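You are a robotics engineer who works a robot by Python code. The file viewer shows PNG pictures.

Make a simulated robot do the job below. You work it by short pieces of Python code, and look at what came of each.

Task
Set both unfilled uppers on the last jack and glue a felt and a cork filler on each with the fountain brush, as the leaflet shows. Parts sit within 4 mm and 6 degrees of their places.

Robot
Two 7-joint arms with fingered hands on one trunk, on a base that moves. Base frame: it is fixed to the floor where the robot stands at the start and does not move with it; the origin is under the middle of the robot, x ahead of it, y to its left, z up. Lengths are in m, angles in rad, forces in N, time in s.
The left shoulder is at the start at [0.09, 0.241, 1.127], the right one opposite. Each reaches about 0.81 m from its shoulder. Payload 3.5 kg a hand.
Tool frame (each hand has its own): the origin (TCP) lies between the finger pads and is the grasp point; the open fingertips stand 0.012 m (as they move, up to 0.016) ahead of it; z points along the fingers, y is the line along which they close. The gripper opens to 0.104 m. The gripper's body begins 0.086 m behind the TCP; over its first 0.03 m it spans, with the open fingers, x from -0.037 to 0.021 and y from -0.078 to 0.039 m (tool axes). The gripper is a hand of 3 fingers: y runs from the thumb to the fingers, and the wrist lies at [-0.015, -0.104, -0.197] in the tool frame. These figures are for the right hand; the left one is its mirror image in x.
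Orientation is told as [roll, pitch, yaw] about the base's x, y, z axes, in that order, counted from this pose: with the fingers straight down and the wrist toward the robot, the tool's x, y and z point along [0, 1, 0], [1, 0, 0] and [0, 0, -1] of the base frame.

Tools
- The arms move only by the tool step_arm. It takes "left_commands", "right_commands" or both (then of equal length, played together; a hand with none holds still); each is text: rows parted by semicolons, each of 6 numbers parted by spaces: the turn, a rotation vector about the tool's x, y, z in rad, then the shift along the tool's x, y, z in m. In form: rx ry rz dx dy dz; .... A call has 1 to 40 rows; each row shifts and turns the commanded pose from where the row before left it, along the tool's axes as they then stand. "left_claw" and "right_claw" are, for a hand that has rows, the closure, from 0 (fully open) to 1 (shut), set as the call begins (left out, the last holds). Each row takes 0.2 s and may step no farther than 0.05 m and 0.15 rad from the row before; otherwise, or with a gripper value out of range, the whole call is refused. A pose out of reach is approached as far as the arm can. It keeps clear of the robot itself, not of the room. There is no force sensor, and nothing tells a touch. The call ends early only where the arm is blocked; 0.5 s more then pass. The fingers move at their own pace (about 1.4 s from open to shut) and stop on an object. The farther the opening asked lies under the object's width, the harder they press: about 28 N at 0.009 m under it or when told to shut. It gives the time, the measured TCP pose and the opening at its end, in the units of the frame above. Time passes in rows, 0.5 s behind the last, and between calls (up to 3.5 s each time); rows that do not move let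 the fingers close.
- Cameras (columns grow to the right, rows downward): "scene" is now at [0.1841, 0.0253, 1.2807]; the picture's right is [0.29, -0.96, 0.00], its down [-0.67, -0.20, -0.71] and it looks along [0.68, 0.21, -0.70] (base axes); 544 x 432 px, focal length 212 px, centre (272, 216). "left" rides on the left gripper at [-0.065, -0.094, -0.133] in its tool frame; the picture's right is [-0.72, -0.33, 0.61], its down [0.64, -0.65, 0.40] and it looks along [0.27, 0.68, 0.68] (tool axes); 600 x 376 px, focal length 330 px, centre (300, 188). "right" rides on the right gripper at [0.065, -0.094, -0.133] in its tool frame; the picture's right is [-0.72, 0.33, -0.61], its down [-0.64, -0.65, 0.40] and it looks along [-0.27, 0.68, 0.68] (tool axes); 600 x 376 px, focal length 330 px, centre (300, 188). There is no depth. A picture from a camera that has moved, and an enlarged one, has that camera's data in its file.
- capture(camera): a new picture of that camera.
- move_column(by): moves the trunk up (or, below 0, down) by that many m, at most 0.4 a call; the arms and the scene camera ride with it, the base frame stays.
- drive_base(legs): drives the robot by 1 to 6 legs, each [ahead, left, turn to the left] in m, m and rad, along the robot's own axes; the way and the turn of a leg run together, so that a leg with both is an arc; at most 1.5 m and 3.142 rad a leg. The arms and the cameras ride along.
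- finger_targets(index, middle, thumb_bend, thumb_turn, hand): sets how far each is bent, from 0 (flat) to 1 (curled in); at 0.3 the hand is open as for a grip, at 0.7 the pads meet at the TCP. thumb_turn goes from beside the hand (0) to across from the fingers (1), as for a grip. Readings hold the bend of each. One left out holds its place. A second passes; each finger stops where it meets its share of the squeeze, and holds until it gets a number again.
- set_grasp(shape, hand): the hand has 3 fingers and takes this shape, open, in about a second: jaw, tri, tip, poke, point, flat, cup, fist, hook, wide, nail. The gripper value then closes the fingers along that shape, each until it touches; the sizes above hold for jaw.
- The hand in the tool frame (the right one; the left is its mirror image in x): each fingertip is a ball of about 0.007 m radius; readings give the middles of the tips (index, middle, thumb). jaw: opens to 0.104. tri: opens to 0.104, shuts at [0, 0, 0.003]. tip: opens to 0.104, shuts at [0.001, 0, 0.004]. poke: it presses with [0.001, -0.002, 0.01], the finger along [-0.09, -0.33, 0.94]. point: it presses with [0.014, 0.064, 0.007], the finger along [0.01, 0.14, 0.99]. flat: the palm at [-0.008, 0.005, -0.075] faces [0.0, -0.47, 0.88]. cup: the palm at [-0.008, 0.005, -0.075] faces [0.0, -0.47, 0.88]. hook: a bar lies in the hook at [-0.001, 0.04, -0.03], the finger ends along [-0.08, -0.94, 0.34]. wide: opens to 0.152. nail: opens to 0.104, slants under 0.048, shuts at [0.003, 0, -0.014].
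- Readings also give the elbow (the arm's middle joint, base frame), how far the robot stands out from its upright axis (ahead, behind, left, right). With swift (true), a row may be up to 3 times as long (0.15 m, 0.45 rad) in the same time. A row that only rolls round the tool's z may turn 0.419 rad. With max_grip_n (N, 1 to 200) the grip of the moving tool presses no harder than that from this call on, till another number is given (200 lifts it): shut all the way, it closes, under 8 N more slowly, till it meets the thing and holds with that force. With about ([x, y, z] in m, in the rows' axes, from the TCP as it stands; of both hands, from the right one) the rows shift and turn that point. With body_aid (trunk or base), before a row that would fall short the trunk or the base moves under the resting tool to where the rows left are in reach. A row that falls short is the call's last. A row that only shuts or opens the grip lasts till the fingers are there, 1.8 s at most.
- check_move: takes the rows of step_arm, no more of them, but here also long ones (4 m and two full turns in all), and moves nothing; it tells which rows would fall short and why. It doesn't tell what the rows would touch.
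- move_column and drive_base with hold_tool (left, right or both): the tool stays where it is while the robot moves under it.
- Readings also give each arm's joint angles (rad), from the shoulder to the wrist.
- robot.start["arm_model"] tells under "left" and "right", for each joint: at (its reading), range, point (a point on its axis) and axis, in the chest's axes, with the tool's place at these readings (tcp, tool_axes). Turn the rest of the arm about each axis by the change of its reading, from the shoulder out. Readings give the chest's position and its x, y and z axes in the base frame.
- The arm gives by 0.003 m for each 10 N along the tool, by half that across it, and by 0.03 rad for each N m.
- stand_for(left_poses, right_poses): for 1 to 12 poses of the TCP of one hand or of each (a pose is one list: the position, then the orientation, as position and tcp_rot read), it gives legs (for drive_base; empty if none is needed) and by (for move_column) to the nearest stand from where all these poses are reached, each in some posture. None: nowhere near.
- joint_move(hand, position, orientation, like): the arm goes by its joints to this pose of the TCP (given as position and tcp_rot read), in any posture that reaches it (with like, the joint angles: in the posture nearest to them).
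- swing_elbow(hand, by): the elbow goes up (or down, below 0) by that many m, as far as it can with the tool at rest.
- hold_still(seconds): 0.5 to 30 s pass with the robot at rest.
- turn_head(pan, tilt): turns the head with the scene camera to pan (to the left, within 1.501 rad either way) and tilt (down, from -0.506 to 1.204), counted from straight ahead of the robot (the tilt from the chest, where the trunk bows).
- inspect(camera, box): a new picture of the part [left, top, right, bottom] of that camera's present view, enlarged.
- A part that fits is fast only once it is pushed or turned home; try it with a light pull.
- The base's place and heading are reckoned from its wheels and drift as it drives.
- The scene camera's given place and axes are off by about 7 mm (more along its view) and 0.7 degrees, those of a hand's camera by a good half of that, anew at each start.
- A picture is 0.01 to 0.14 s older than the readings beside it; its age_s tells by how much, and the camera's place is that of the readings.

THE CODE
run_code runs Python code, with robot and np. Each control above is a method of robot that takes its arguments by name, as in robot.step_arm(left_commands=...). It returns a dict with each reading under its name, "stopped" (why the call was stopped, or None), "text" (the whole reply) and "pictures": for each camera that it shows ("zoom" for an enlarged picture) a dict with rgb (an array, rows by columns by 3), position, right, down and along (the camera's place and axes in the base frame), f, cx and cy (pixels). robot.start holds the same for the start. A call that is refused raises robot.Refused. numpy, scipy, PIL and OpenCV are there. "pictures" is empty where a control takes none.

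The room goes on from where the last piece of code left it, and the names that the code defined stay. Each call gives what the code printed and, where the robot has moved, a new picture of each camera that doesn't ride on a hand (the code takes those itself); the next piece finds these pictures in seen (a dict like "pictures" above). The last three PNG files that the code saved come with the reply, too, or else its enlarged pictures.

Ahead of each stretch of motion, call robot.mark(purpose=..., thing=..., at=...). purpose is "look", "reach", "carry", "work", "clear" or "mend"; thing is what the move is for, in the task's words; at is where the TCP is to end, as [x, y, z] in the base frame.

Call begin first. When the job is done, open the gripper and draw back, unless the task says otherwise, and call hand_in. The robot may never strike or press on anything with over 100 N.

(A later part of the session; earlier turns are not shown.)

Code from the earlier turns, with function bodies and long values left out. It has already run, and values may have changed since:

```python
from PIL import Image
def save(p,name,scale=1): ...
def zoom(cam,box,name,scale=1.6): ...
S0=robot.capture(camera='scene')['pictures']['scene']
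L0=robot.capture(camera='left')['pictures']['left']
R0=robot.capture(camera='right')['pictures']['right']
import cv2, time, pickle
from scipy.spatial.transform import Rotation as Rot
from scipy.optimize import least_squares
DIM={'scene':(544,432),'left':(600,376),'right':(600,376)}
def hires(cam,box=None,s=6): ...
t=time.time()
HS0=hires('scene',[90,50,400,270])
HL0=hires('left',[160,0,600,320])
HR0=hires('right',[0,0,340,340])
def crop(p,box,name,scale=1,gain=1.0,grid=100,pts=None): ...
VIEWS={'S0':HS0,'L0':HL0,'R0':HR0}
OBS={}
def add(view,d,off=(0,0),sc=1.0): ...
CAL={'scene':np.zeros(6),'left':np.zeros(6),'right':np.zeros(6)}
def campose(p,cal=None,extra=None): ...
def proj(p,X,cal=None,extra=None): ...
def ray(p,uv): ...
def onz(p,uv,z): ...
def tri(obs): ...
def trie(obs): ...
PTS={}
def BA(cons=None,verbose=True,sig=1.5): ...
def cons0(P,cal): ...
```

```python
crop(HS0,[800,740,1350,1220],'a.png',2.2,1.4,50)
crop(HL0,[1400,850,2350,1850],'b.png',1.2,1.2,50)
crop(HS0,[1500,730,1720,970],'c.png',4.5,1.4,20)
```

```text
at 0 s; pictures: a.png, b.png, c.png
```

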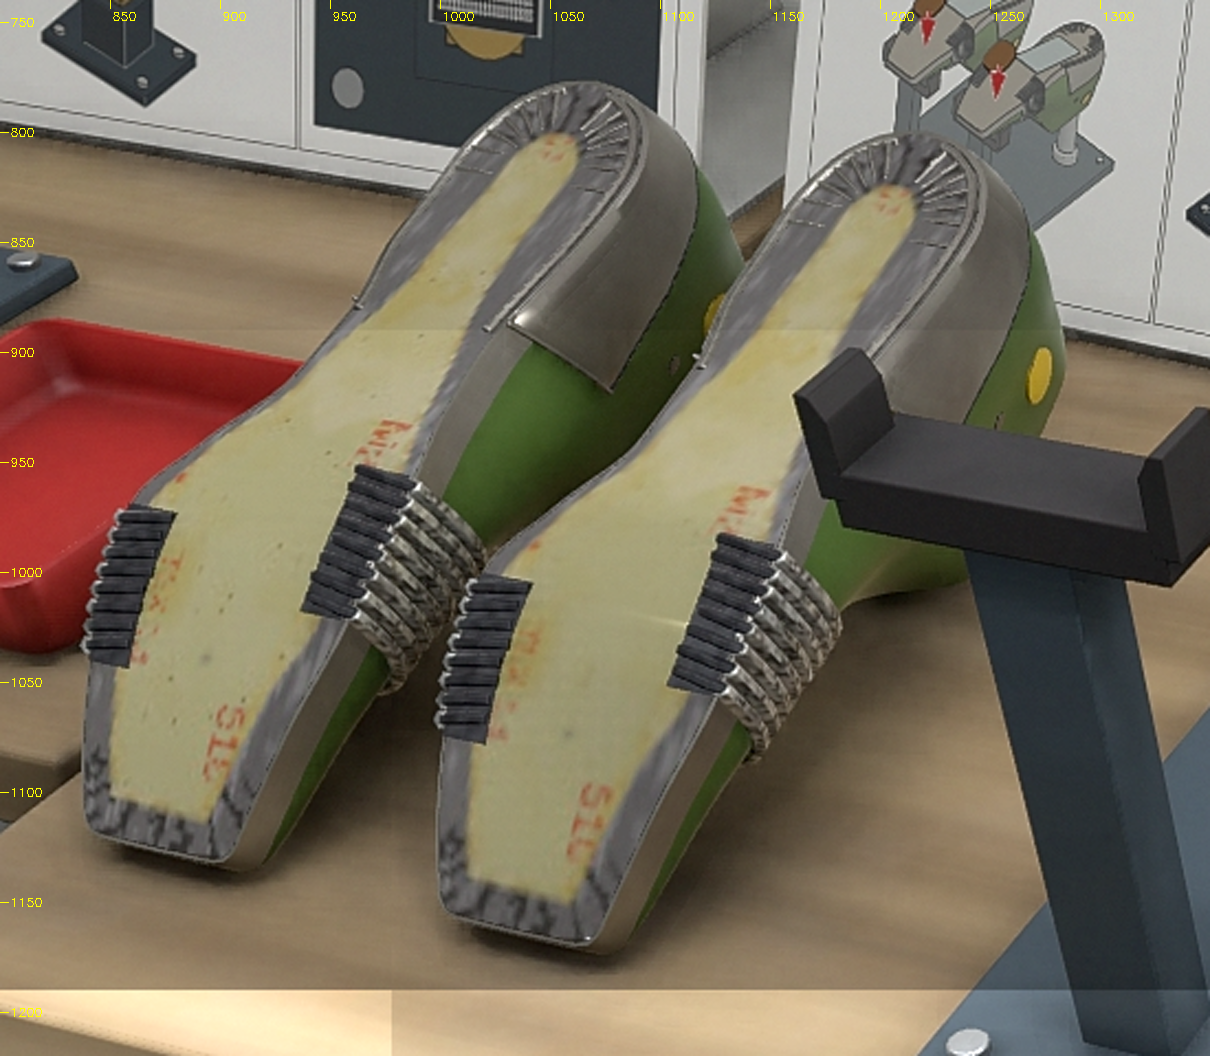

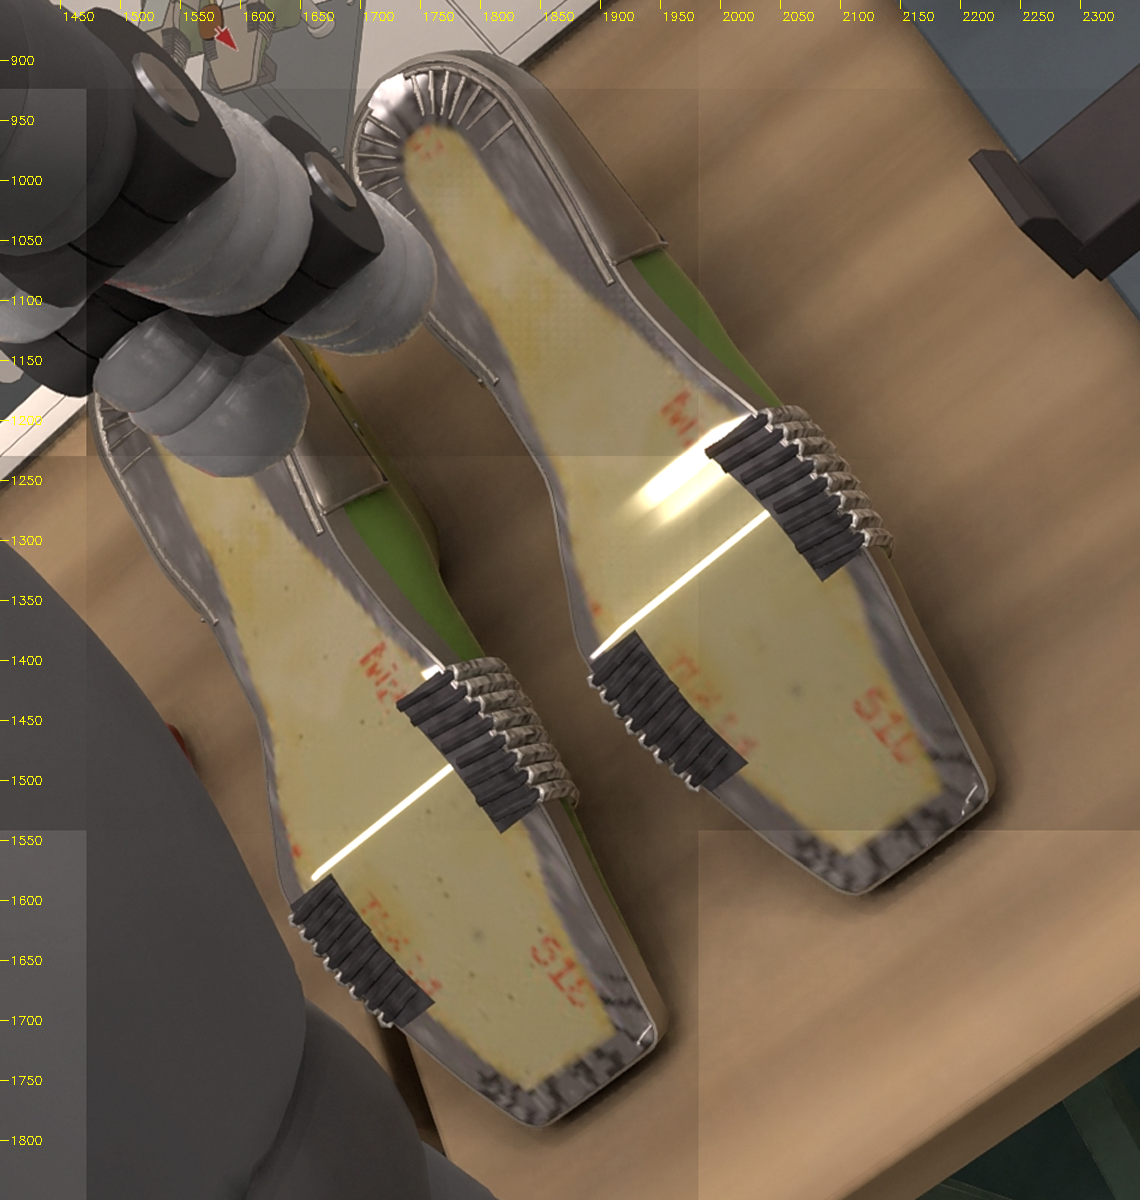

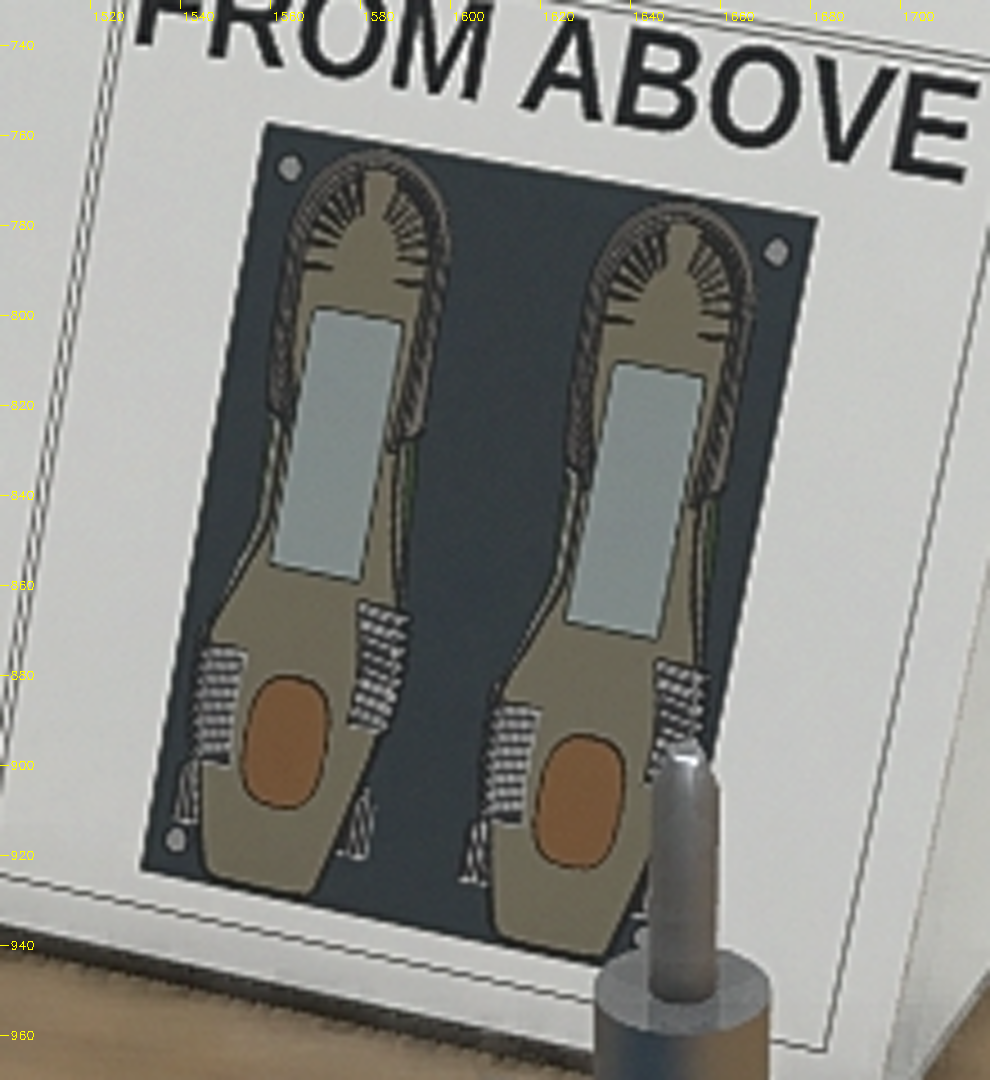

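```python
crop(HL0,[1930,200,2350,640],'a.png',2.6,1.3,50)
crop(HL0,[1650,450,2030,850],'b.png',2.8,1.3,50)
crop(HR0,[820,0,1330,330],'c.png',2.4,1.3,50)
```

```text
at 0 s; pictures: a.png, b.png, c.png
```

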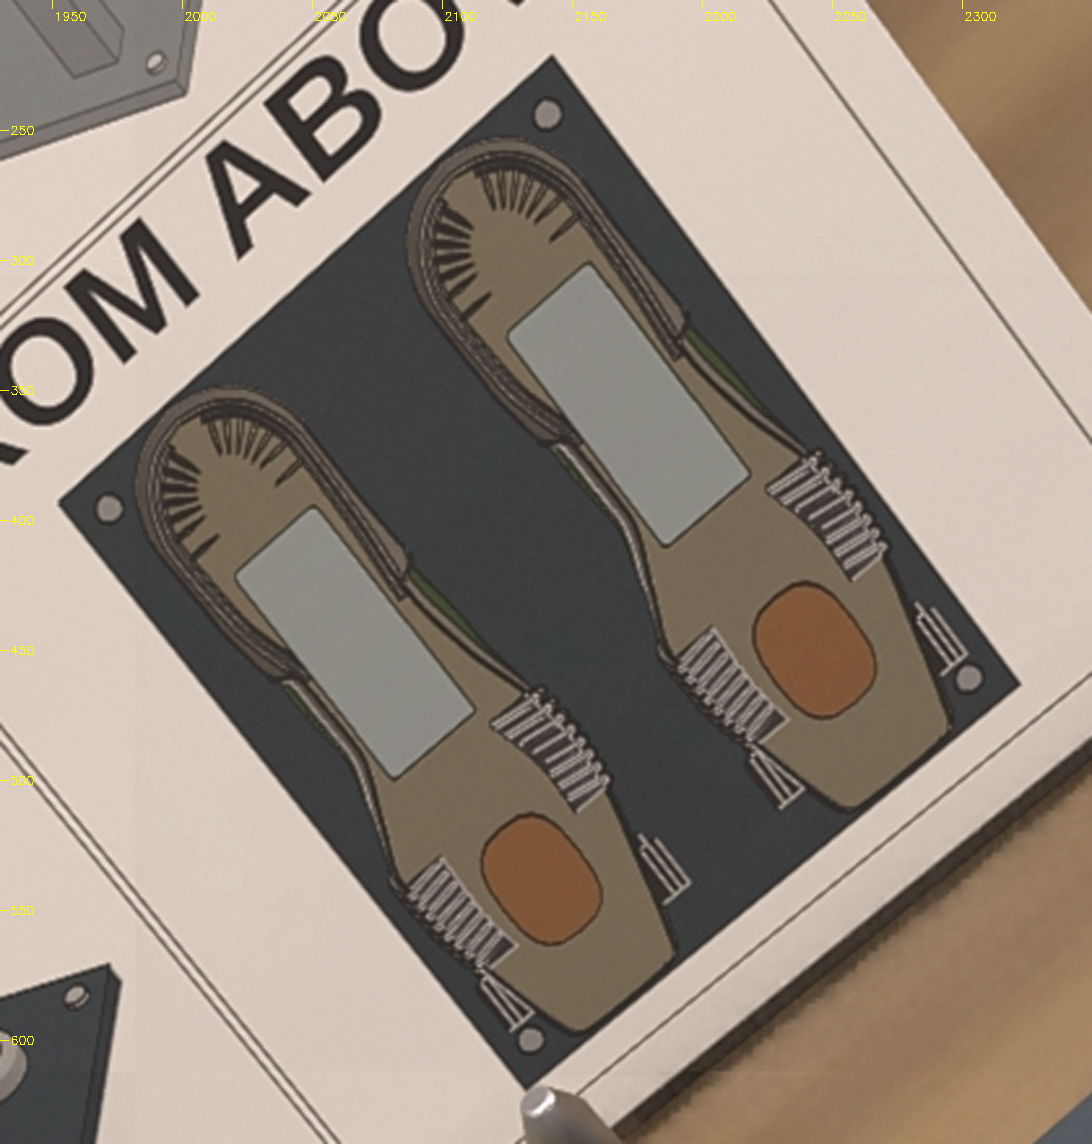

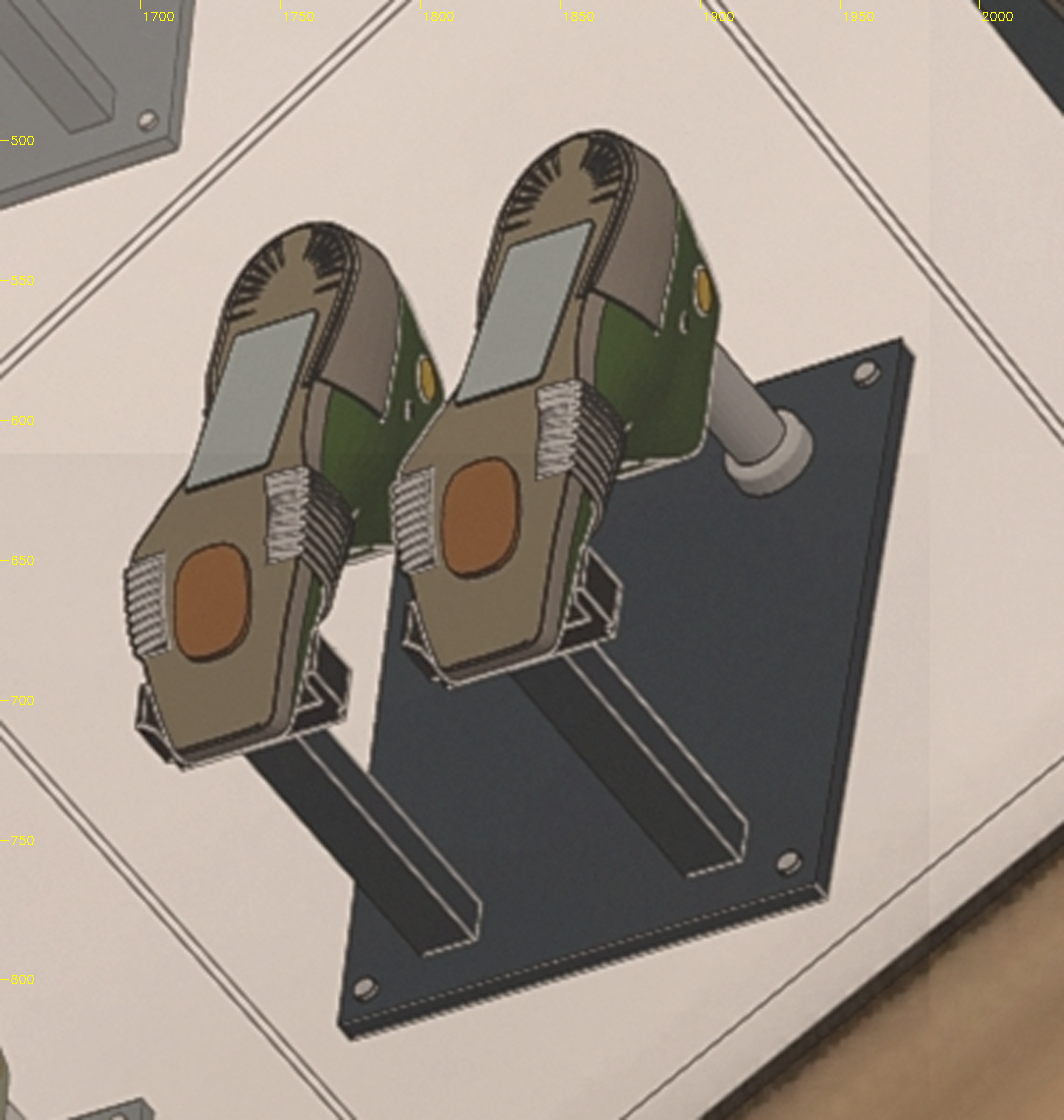

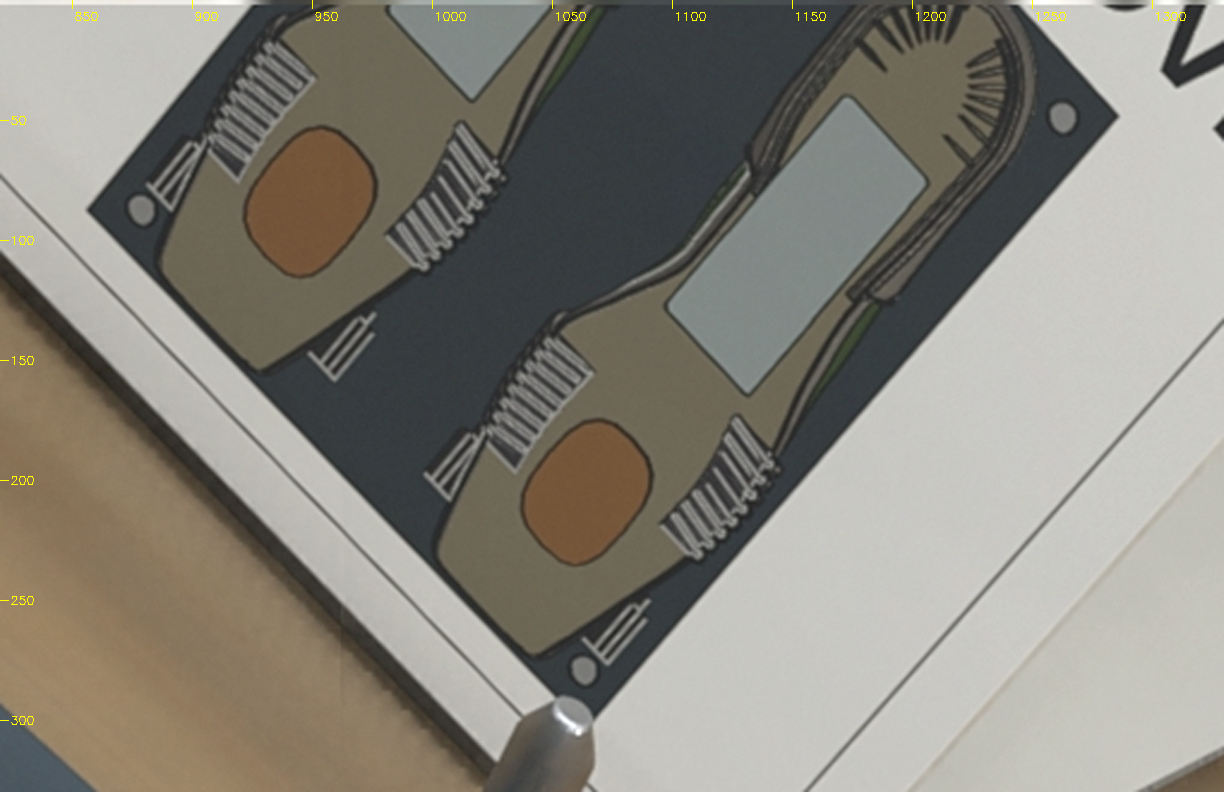

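```python
def jackframe():
    B=np.array([PTS[k] for k in('bFL','bFR','bBR','bBL')]); c=B.mean(0)
    ex=(B[2]+B[3]-B[0]-B[1]); ey=(B[0]+B[3]-B[1]-B[2])
    a=0.5*(np.arctan2(ex[1],ex[0])+np.arctan2(-ey[0],ey[1]))
    R=Rot.from_euler('z',a).as_matrix(); return c,R,a
Jc,JR,Ja=jackframe(); print(Jc,Ja)
toJ=lambda X:(np.asarray(X)-Jc)@JR
frJ=lambda X:Jc+np.asarray(X)@JR.T
for k in('bFL','bFR','bBR','bBL','pinL','pinR'): print(k,toJ(PTS[k])*1000)
def blob(p,uv,r=9,bright=True):
    x,y=int(uv[0]),int(uv[1]); g=p['rgb'][y-r:y+r+1,x-r:x+r+1].astype(float).mean(2)
    th=(g.max()+np.median(np.r_[g[0],g[-1],g[:,0],g[:,-1]]))/2
    m=(g>th).astype(np.uint8); n,lab=cv2.connectedComponents(m); m=lab==lab[r,r]
    yy,xx=np.nonzero(m); return np.array([x-r+xx.mean()+.5,y-r+yy.mean()+.5])
raw=[(531,1040),(969,679),(547,115),(108,509)]
lb=np.array([blob(HL0,(1930+u/2.6,200+v/2.6),8) for u,v in raw]); print(lb)
bj=np.array([[-117,93],[-117,-93],[117,-93],[117,93]],float)
K=4.0
j2p=lambda q:np.stack([(120-np.asarray(q)[...,1])*K,(145-np.asarray(q)[...,0])*K],-1)
Hm=cv2.getPerspectiveTransform((lb-.5).astype(np.float32),(j2p(bj)-.5).astype(np.float32))
TOP=cv2.warpPerspective(HL0['rgb'],Hm,(int(240*K),int(290*K)),flags=cv2.INTER_CUBIC)
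im=np.clip(TOP*1.5,0,255).astype(np.uint8).copy()
for k in('pinL','pinR'):
    q=j2p(toJ(PTS[k])[:2]*1000); cv2.drawMarker(im,(int(q[0]),int(q[1])),(255,0,0),cv2.MARKER_CROSS,15,1)
Image.fromarray(im).save('a.png')
```

```text
[0.7028 0.2558 0.864 ] -0.018220964410979486
bFL [-116.717    93.0355   -0.0064]
bFR [-116.9376  -92.9149    0.0218]
bBR [117.0335 -93.0727  -0.0048]
bBL [116.621   92.9521  -0.0106]
pinL [88.0937 57.0647 93.2823]
pinR [ 89.7645 -58.1537  93.2119]
[[2134.1481  599.9444]
 [2302.7545  460.9364]
 [2140.6918  244.1164]
 [1972.1     395.6692]]
at 0 s; pictures: a.png
```

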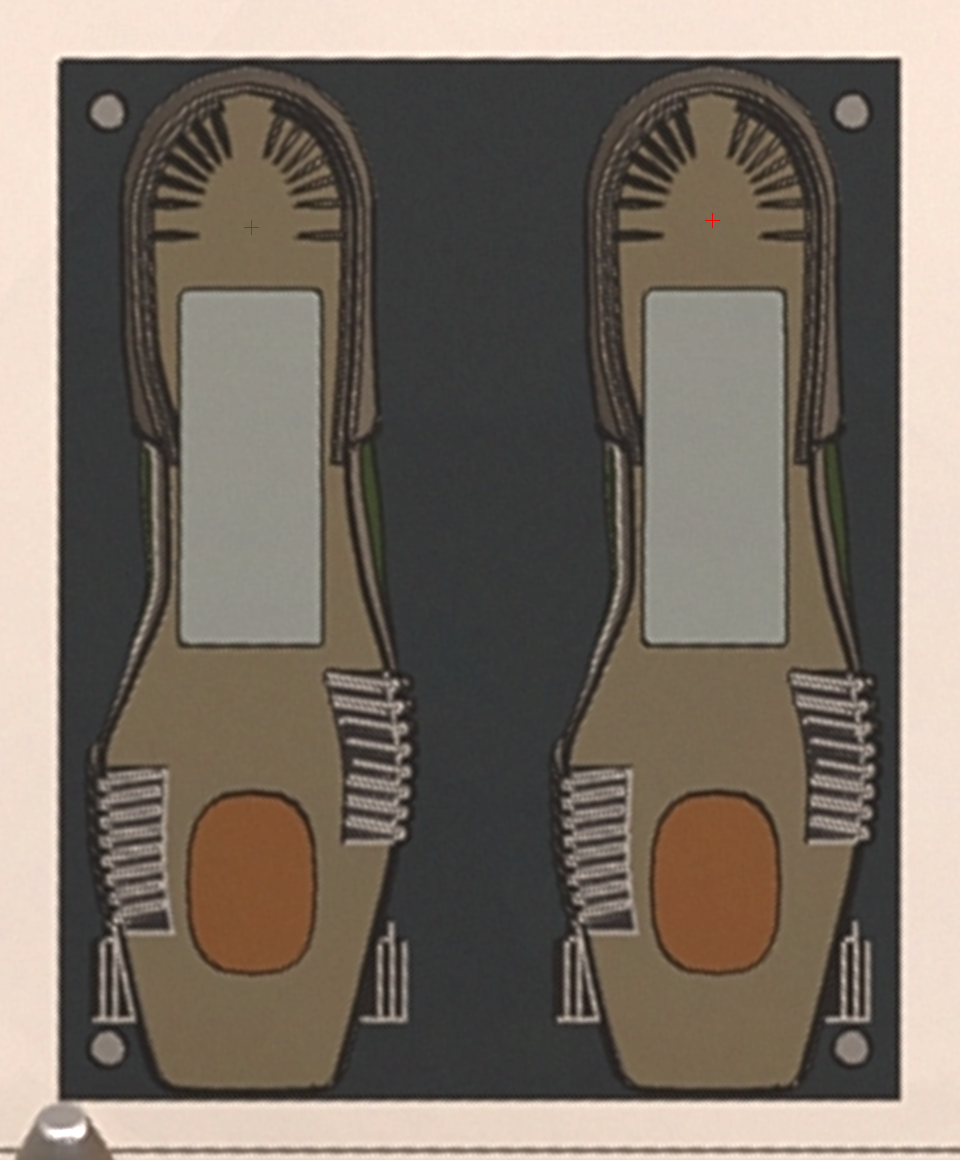

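```python
add('S0',dict(A_rT1=(719,533),A_rT2=(667,685),A_lT1=(532,583),A_lT2=(486,744),A_dot=(568,734),A_plL=(822,225),A_plR=(912,243),A_wL=(704,367),
 B_rT1=(358,464),B_rT2=(301,610),B_lT1=(177,513),B_lT2=(128,668),B_dot=(205,659),B_wR=(486,328),B_wL=(361,307),B_plL=(493,174)),(800,740),2.2)
add('L0',dict(A_rT1=(705,452),A_rT2=(822,581),A_lT1=(635,631),A_lT2=(747,763),A_dot=(796,690),A_wR=(611,283),A_wL=(496,382),A_plR=(481,150),A_plL=(414,210),
 B_rT1=(396,705),B_rT2=(501,833),B_lT1=(331,874),B_lT2=(435,1002),B_dot=(477,935),B_wR=(320,532),B_wL=(216,624),B_plL=(150,449)),(1400,850),1.2)
add('S0',dict(qBL=(290,167),qBR=(776,252),qFL=(176,839)),(1500,730),4.5)
for k,q in zip(('qFL','qFR','qBR','qBL'),lb): OBS.setdefault(k,{})['L0']=tuple(q)
add('R0',dict(qFL=(141,210),qFR=(583,670),qBR=(1063,117)),(820,0),2.4)
for k,o in OBS.items():
    if k[:2] in('A_','B_') or k[0]=='q':
        if len(o)>1: print(k,*trie(o))
crop(HS0,[1150,370,1830,1000],'a.png',1.7,1.3,50)
crop(HL0,[1000,0,2450,1100],'b.png',0.9,1.2,100)
```

```text
A_rT1 [0.6815 0.4569 0.9229] [0.3, 0.5]
A_rT2 [0.644  0.4533 0.9038] [0.5, 1.0]
A_lT1 [0.6596 0.4975 0.9145] [0.4, 0.7]
A_lT2 [0.6265 0.4966 0.8897] [0.6, 1.1]
A_dot [0.6313 0.4755 0.8938] [0.4, 0.8]
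A_plL [0.7902 0.4868 0.9482] [0.3, 0.5]
A_plR [0.7937 0.4629 0.9449] [0.1, 0.1]
A_wL [0.7369 0.4938 0.9327] [0.8, 1.4]
B_rT1 [0.6836 0.5621 0.9228] [0.5, 1.0]
B_rT2 [0.6458 0.5581 0.9039] [0.7, 1.2]
B_lT1 [0.6616 0.6025 0.9144] [0.5, 0.8]
B_lT2 [0.6278 0.6011 0.8903] [0.4, 0.7]
B_dot [0.6334 0.581  0.8934] [0.0, 0.0]
B_wR [0.7364 0.5578 0.9343] [0.3, 0.5]
B_wL [0.7387 0.5992 0.9326] [1.2, 2.1]
B_plL [0.7945 0.5926 0.946 ] [0.3, 0.6]
qBL [0.9519 0.3009 0.9515] [0.7, 1.3]
qBR [0.9442 0.227  0.9516] [0.7, 2.0, 1.5]
qFL [0.9049 0.3053 0.8708] [0.5, 1.6, 1.9]
qFR [0.8975 0.2314 0.871 ] [1.4, 1.6]
at 0 s; pictures: a.png, b.png
```

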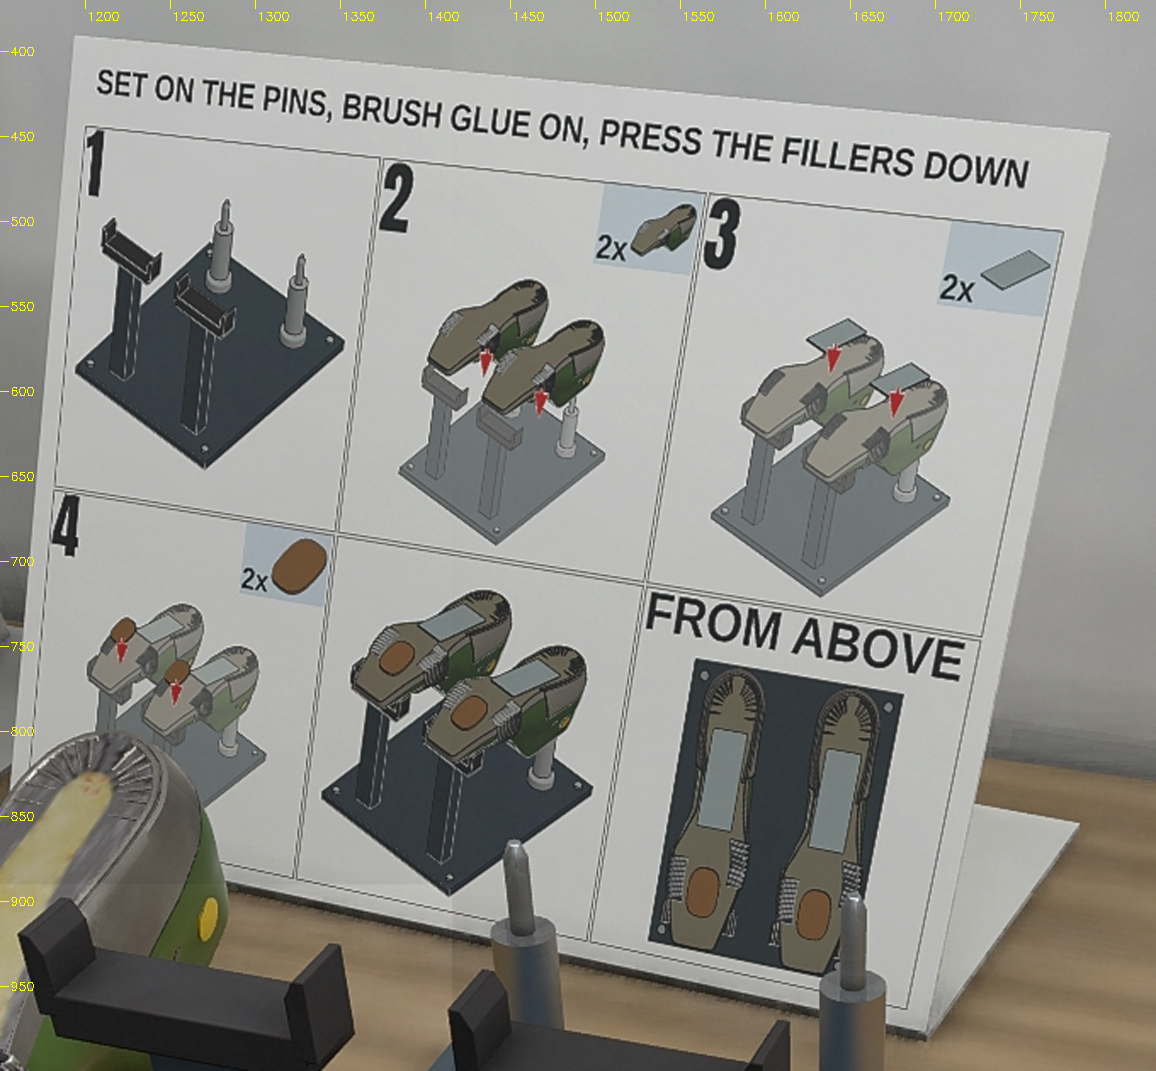

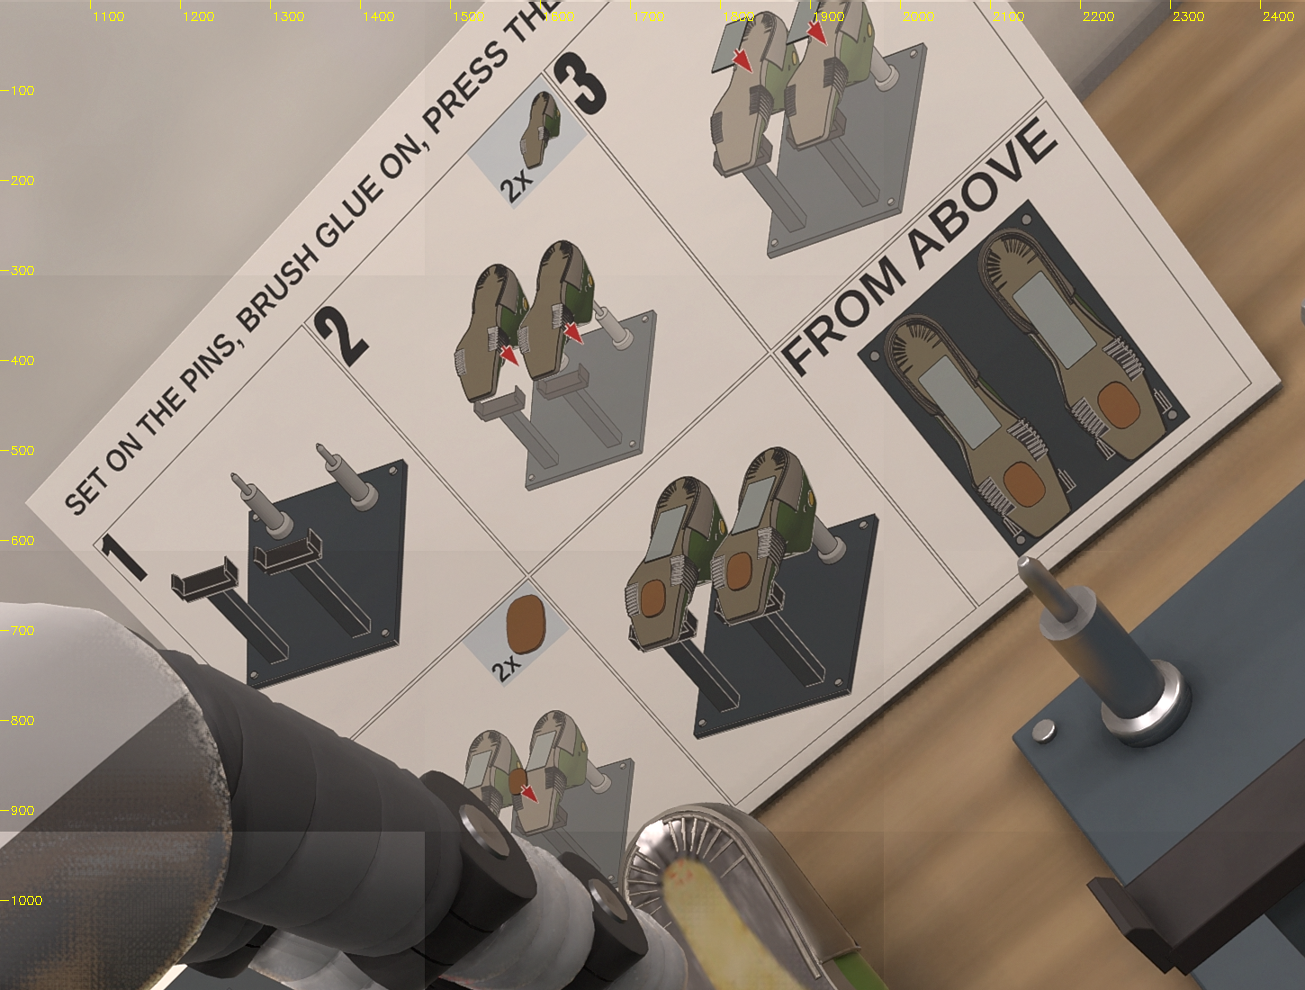

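```python
add('S0',dict(gTL=(74,35),g1=(85,126),g2=(381,157),g3=(708,193),g4=(336,533),g5=(645,582),g6=(982,636),g7=(589,940),g8=(906,1009)),(1150,370),1.7)
add('L0',dict(gTL=(26,502),g1=(94,545),g2=(303,324),g3=(543,72),g4=(529,575),g5=(772,353),g6=(1046,102),g7=(978,607),g8=(1252,383)),(1000,0),0.9)
s=BA(cons0,False); Jc,JR,Ja=jackframe(); print(Jc,Ja,CAL)
G=np.array([PTS[k] for k in PTS if k[0] in 'gq']); gc=G.mean(0); n=np.linalg.svd(G-gc)[2][2]; n*=-np.sign(n[0]); print(n,(G-gc)@n*1000)
pr=np.cross([0,0,1],n); pr/=np.linalg.norm(pr); pd=np.cross(pr,n); print(pr,pd)
def rectify(p,o,a,b,w,h,k):
    U,V=np.meshgrid((np.arange(int(w*k))+.5)/k,(np.arange(int(h*k))+.5)/k)
    uv=proj(p,o+U[...,None]*a+V[...,None]*b)-.5
    return cv2.remap(p['rgb'],uv[...,0].astype(np.float32),uv[...,1].astype(np.float32),cv2.INTER_CUBIC)
o4=PTS['g4']-((PTS['g4']-gc)@n)*n
ISO=rectify(HL0,o4,pr,pd,0.125,0.14,9000)
Image.fromarray(np.clip(ISO*1.5,0,255).astype(np.uint8)).save('a.png')
o2=PTS['g1']-((PTS['g1']-gc)@n)*n
I1=rectify(HL0,o2,pr,pd,0.25,0.14,6000)
Image.fromarray(np.clip(I1*1.3,0,255).astype(np.uint8)).save('b.png')
for k in('bFL','bFR','bBR','bBL','pinL','pinR'): print(k,toJ(PTS[k])*1000)
```

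```text
[0.7017 0.2556 0.8647] -0.01791837880868714 {'scene': array([ 0.0005, -0.0022, -0.0025, -0.0001,  0.0015, -0.0018]), 'left': array([-0.0013, -0.0008,  0.0019, -0.0013,  0.0004,  0.0006]), 'right': array([-0.0011,  0.0022, -0.0004,  0.0005,  0.0001, -0.0005])}
[-0.8605  0.0805  0.5031] [-0.5321 -0.4829 -0.8995 -0.2561 -0.0462  0.2888 -0.1406 -1.0129  0.3929  1.4568  0.8801 -0.3917  0.7433]
[-0.0932 -0.9956  0.    ] [-0.5009  0.0469 -0.8642]
bFL [-116.404    92.8571   -0.0085]
bFR [-116.6604  -92.7249    0.0011]
bBR [116.7657 -92.8974  -0.0066]
bBL [116.2986  92.7652   0.0139]
pinL [87.7576 56.949  93.0624]
pinR [ 89.6613 -57.9792  92.9786]
at 0 s; pictures: a.png, b.png
```

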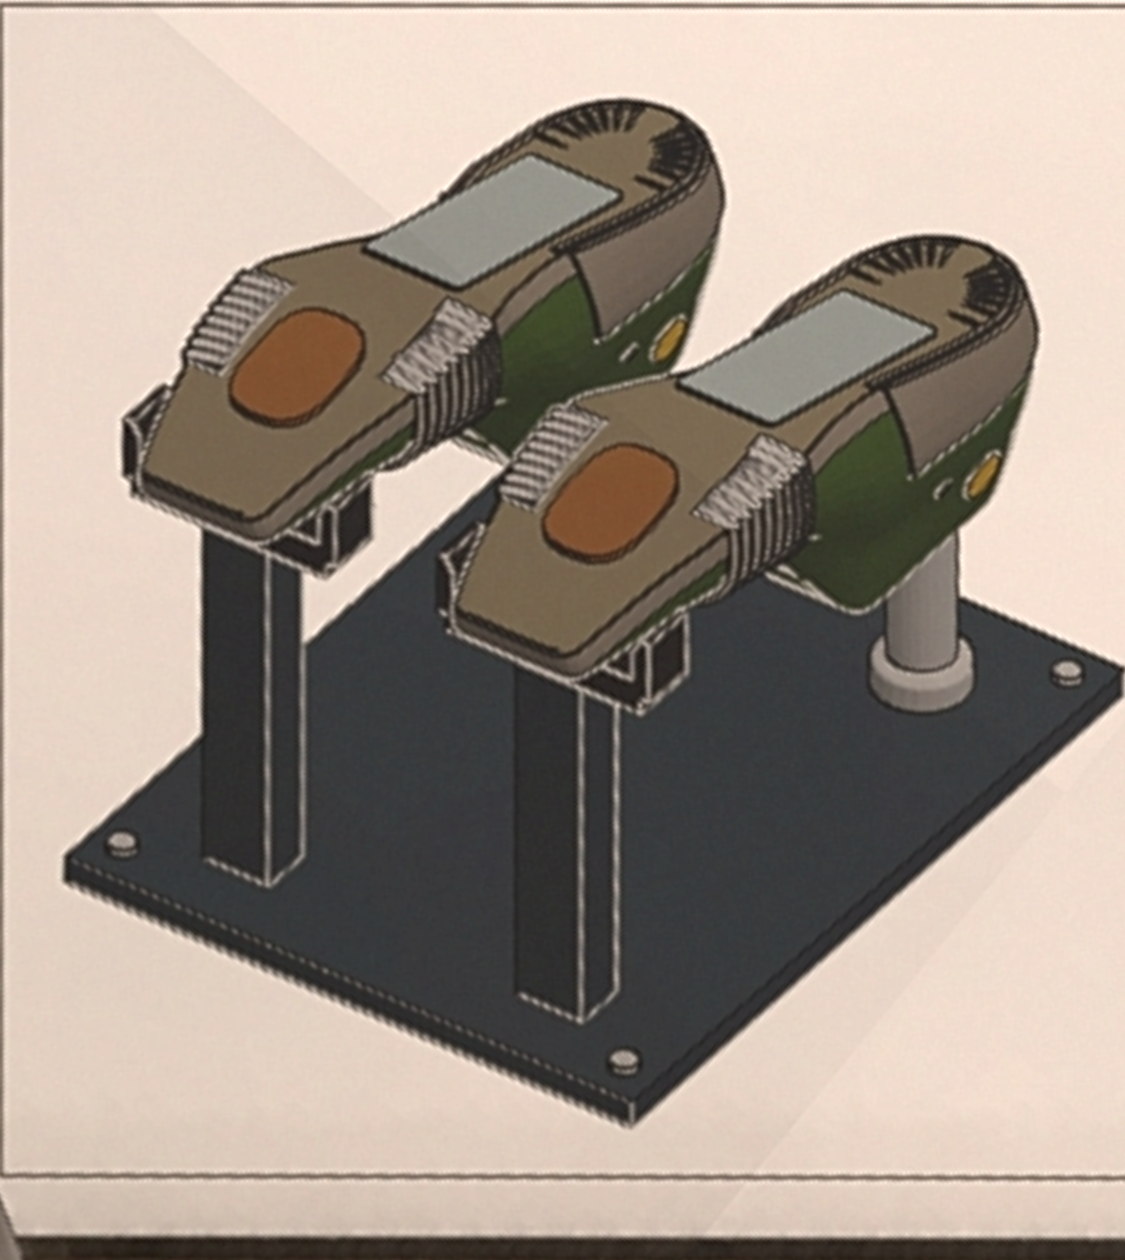

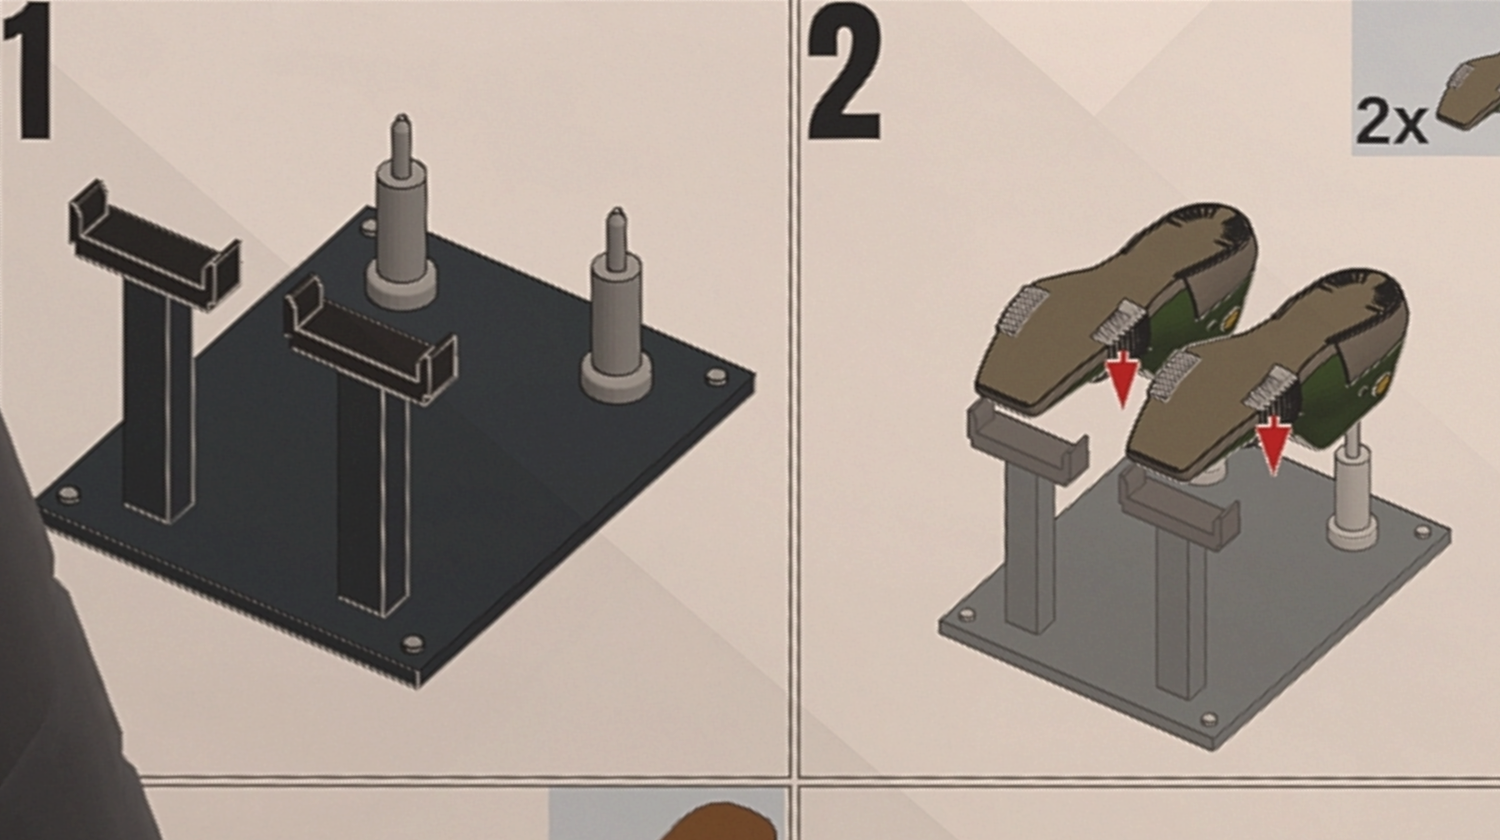

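```python
crop(HS0,[1890,870,2190,1230],'a.png',3.2,1.4,50)
crop(HR0,[1130,500,1760,1320],'b.png',1.5,1.3,50)
crop(HS0,[1140,850,1700,1100],'c.png',2.4,1.6,50)
```

```text
at 0 s; pictures: a.png, b.png, c.png
```

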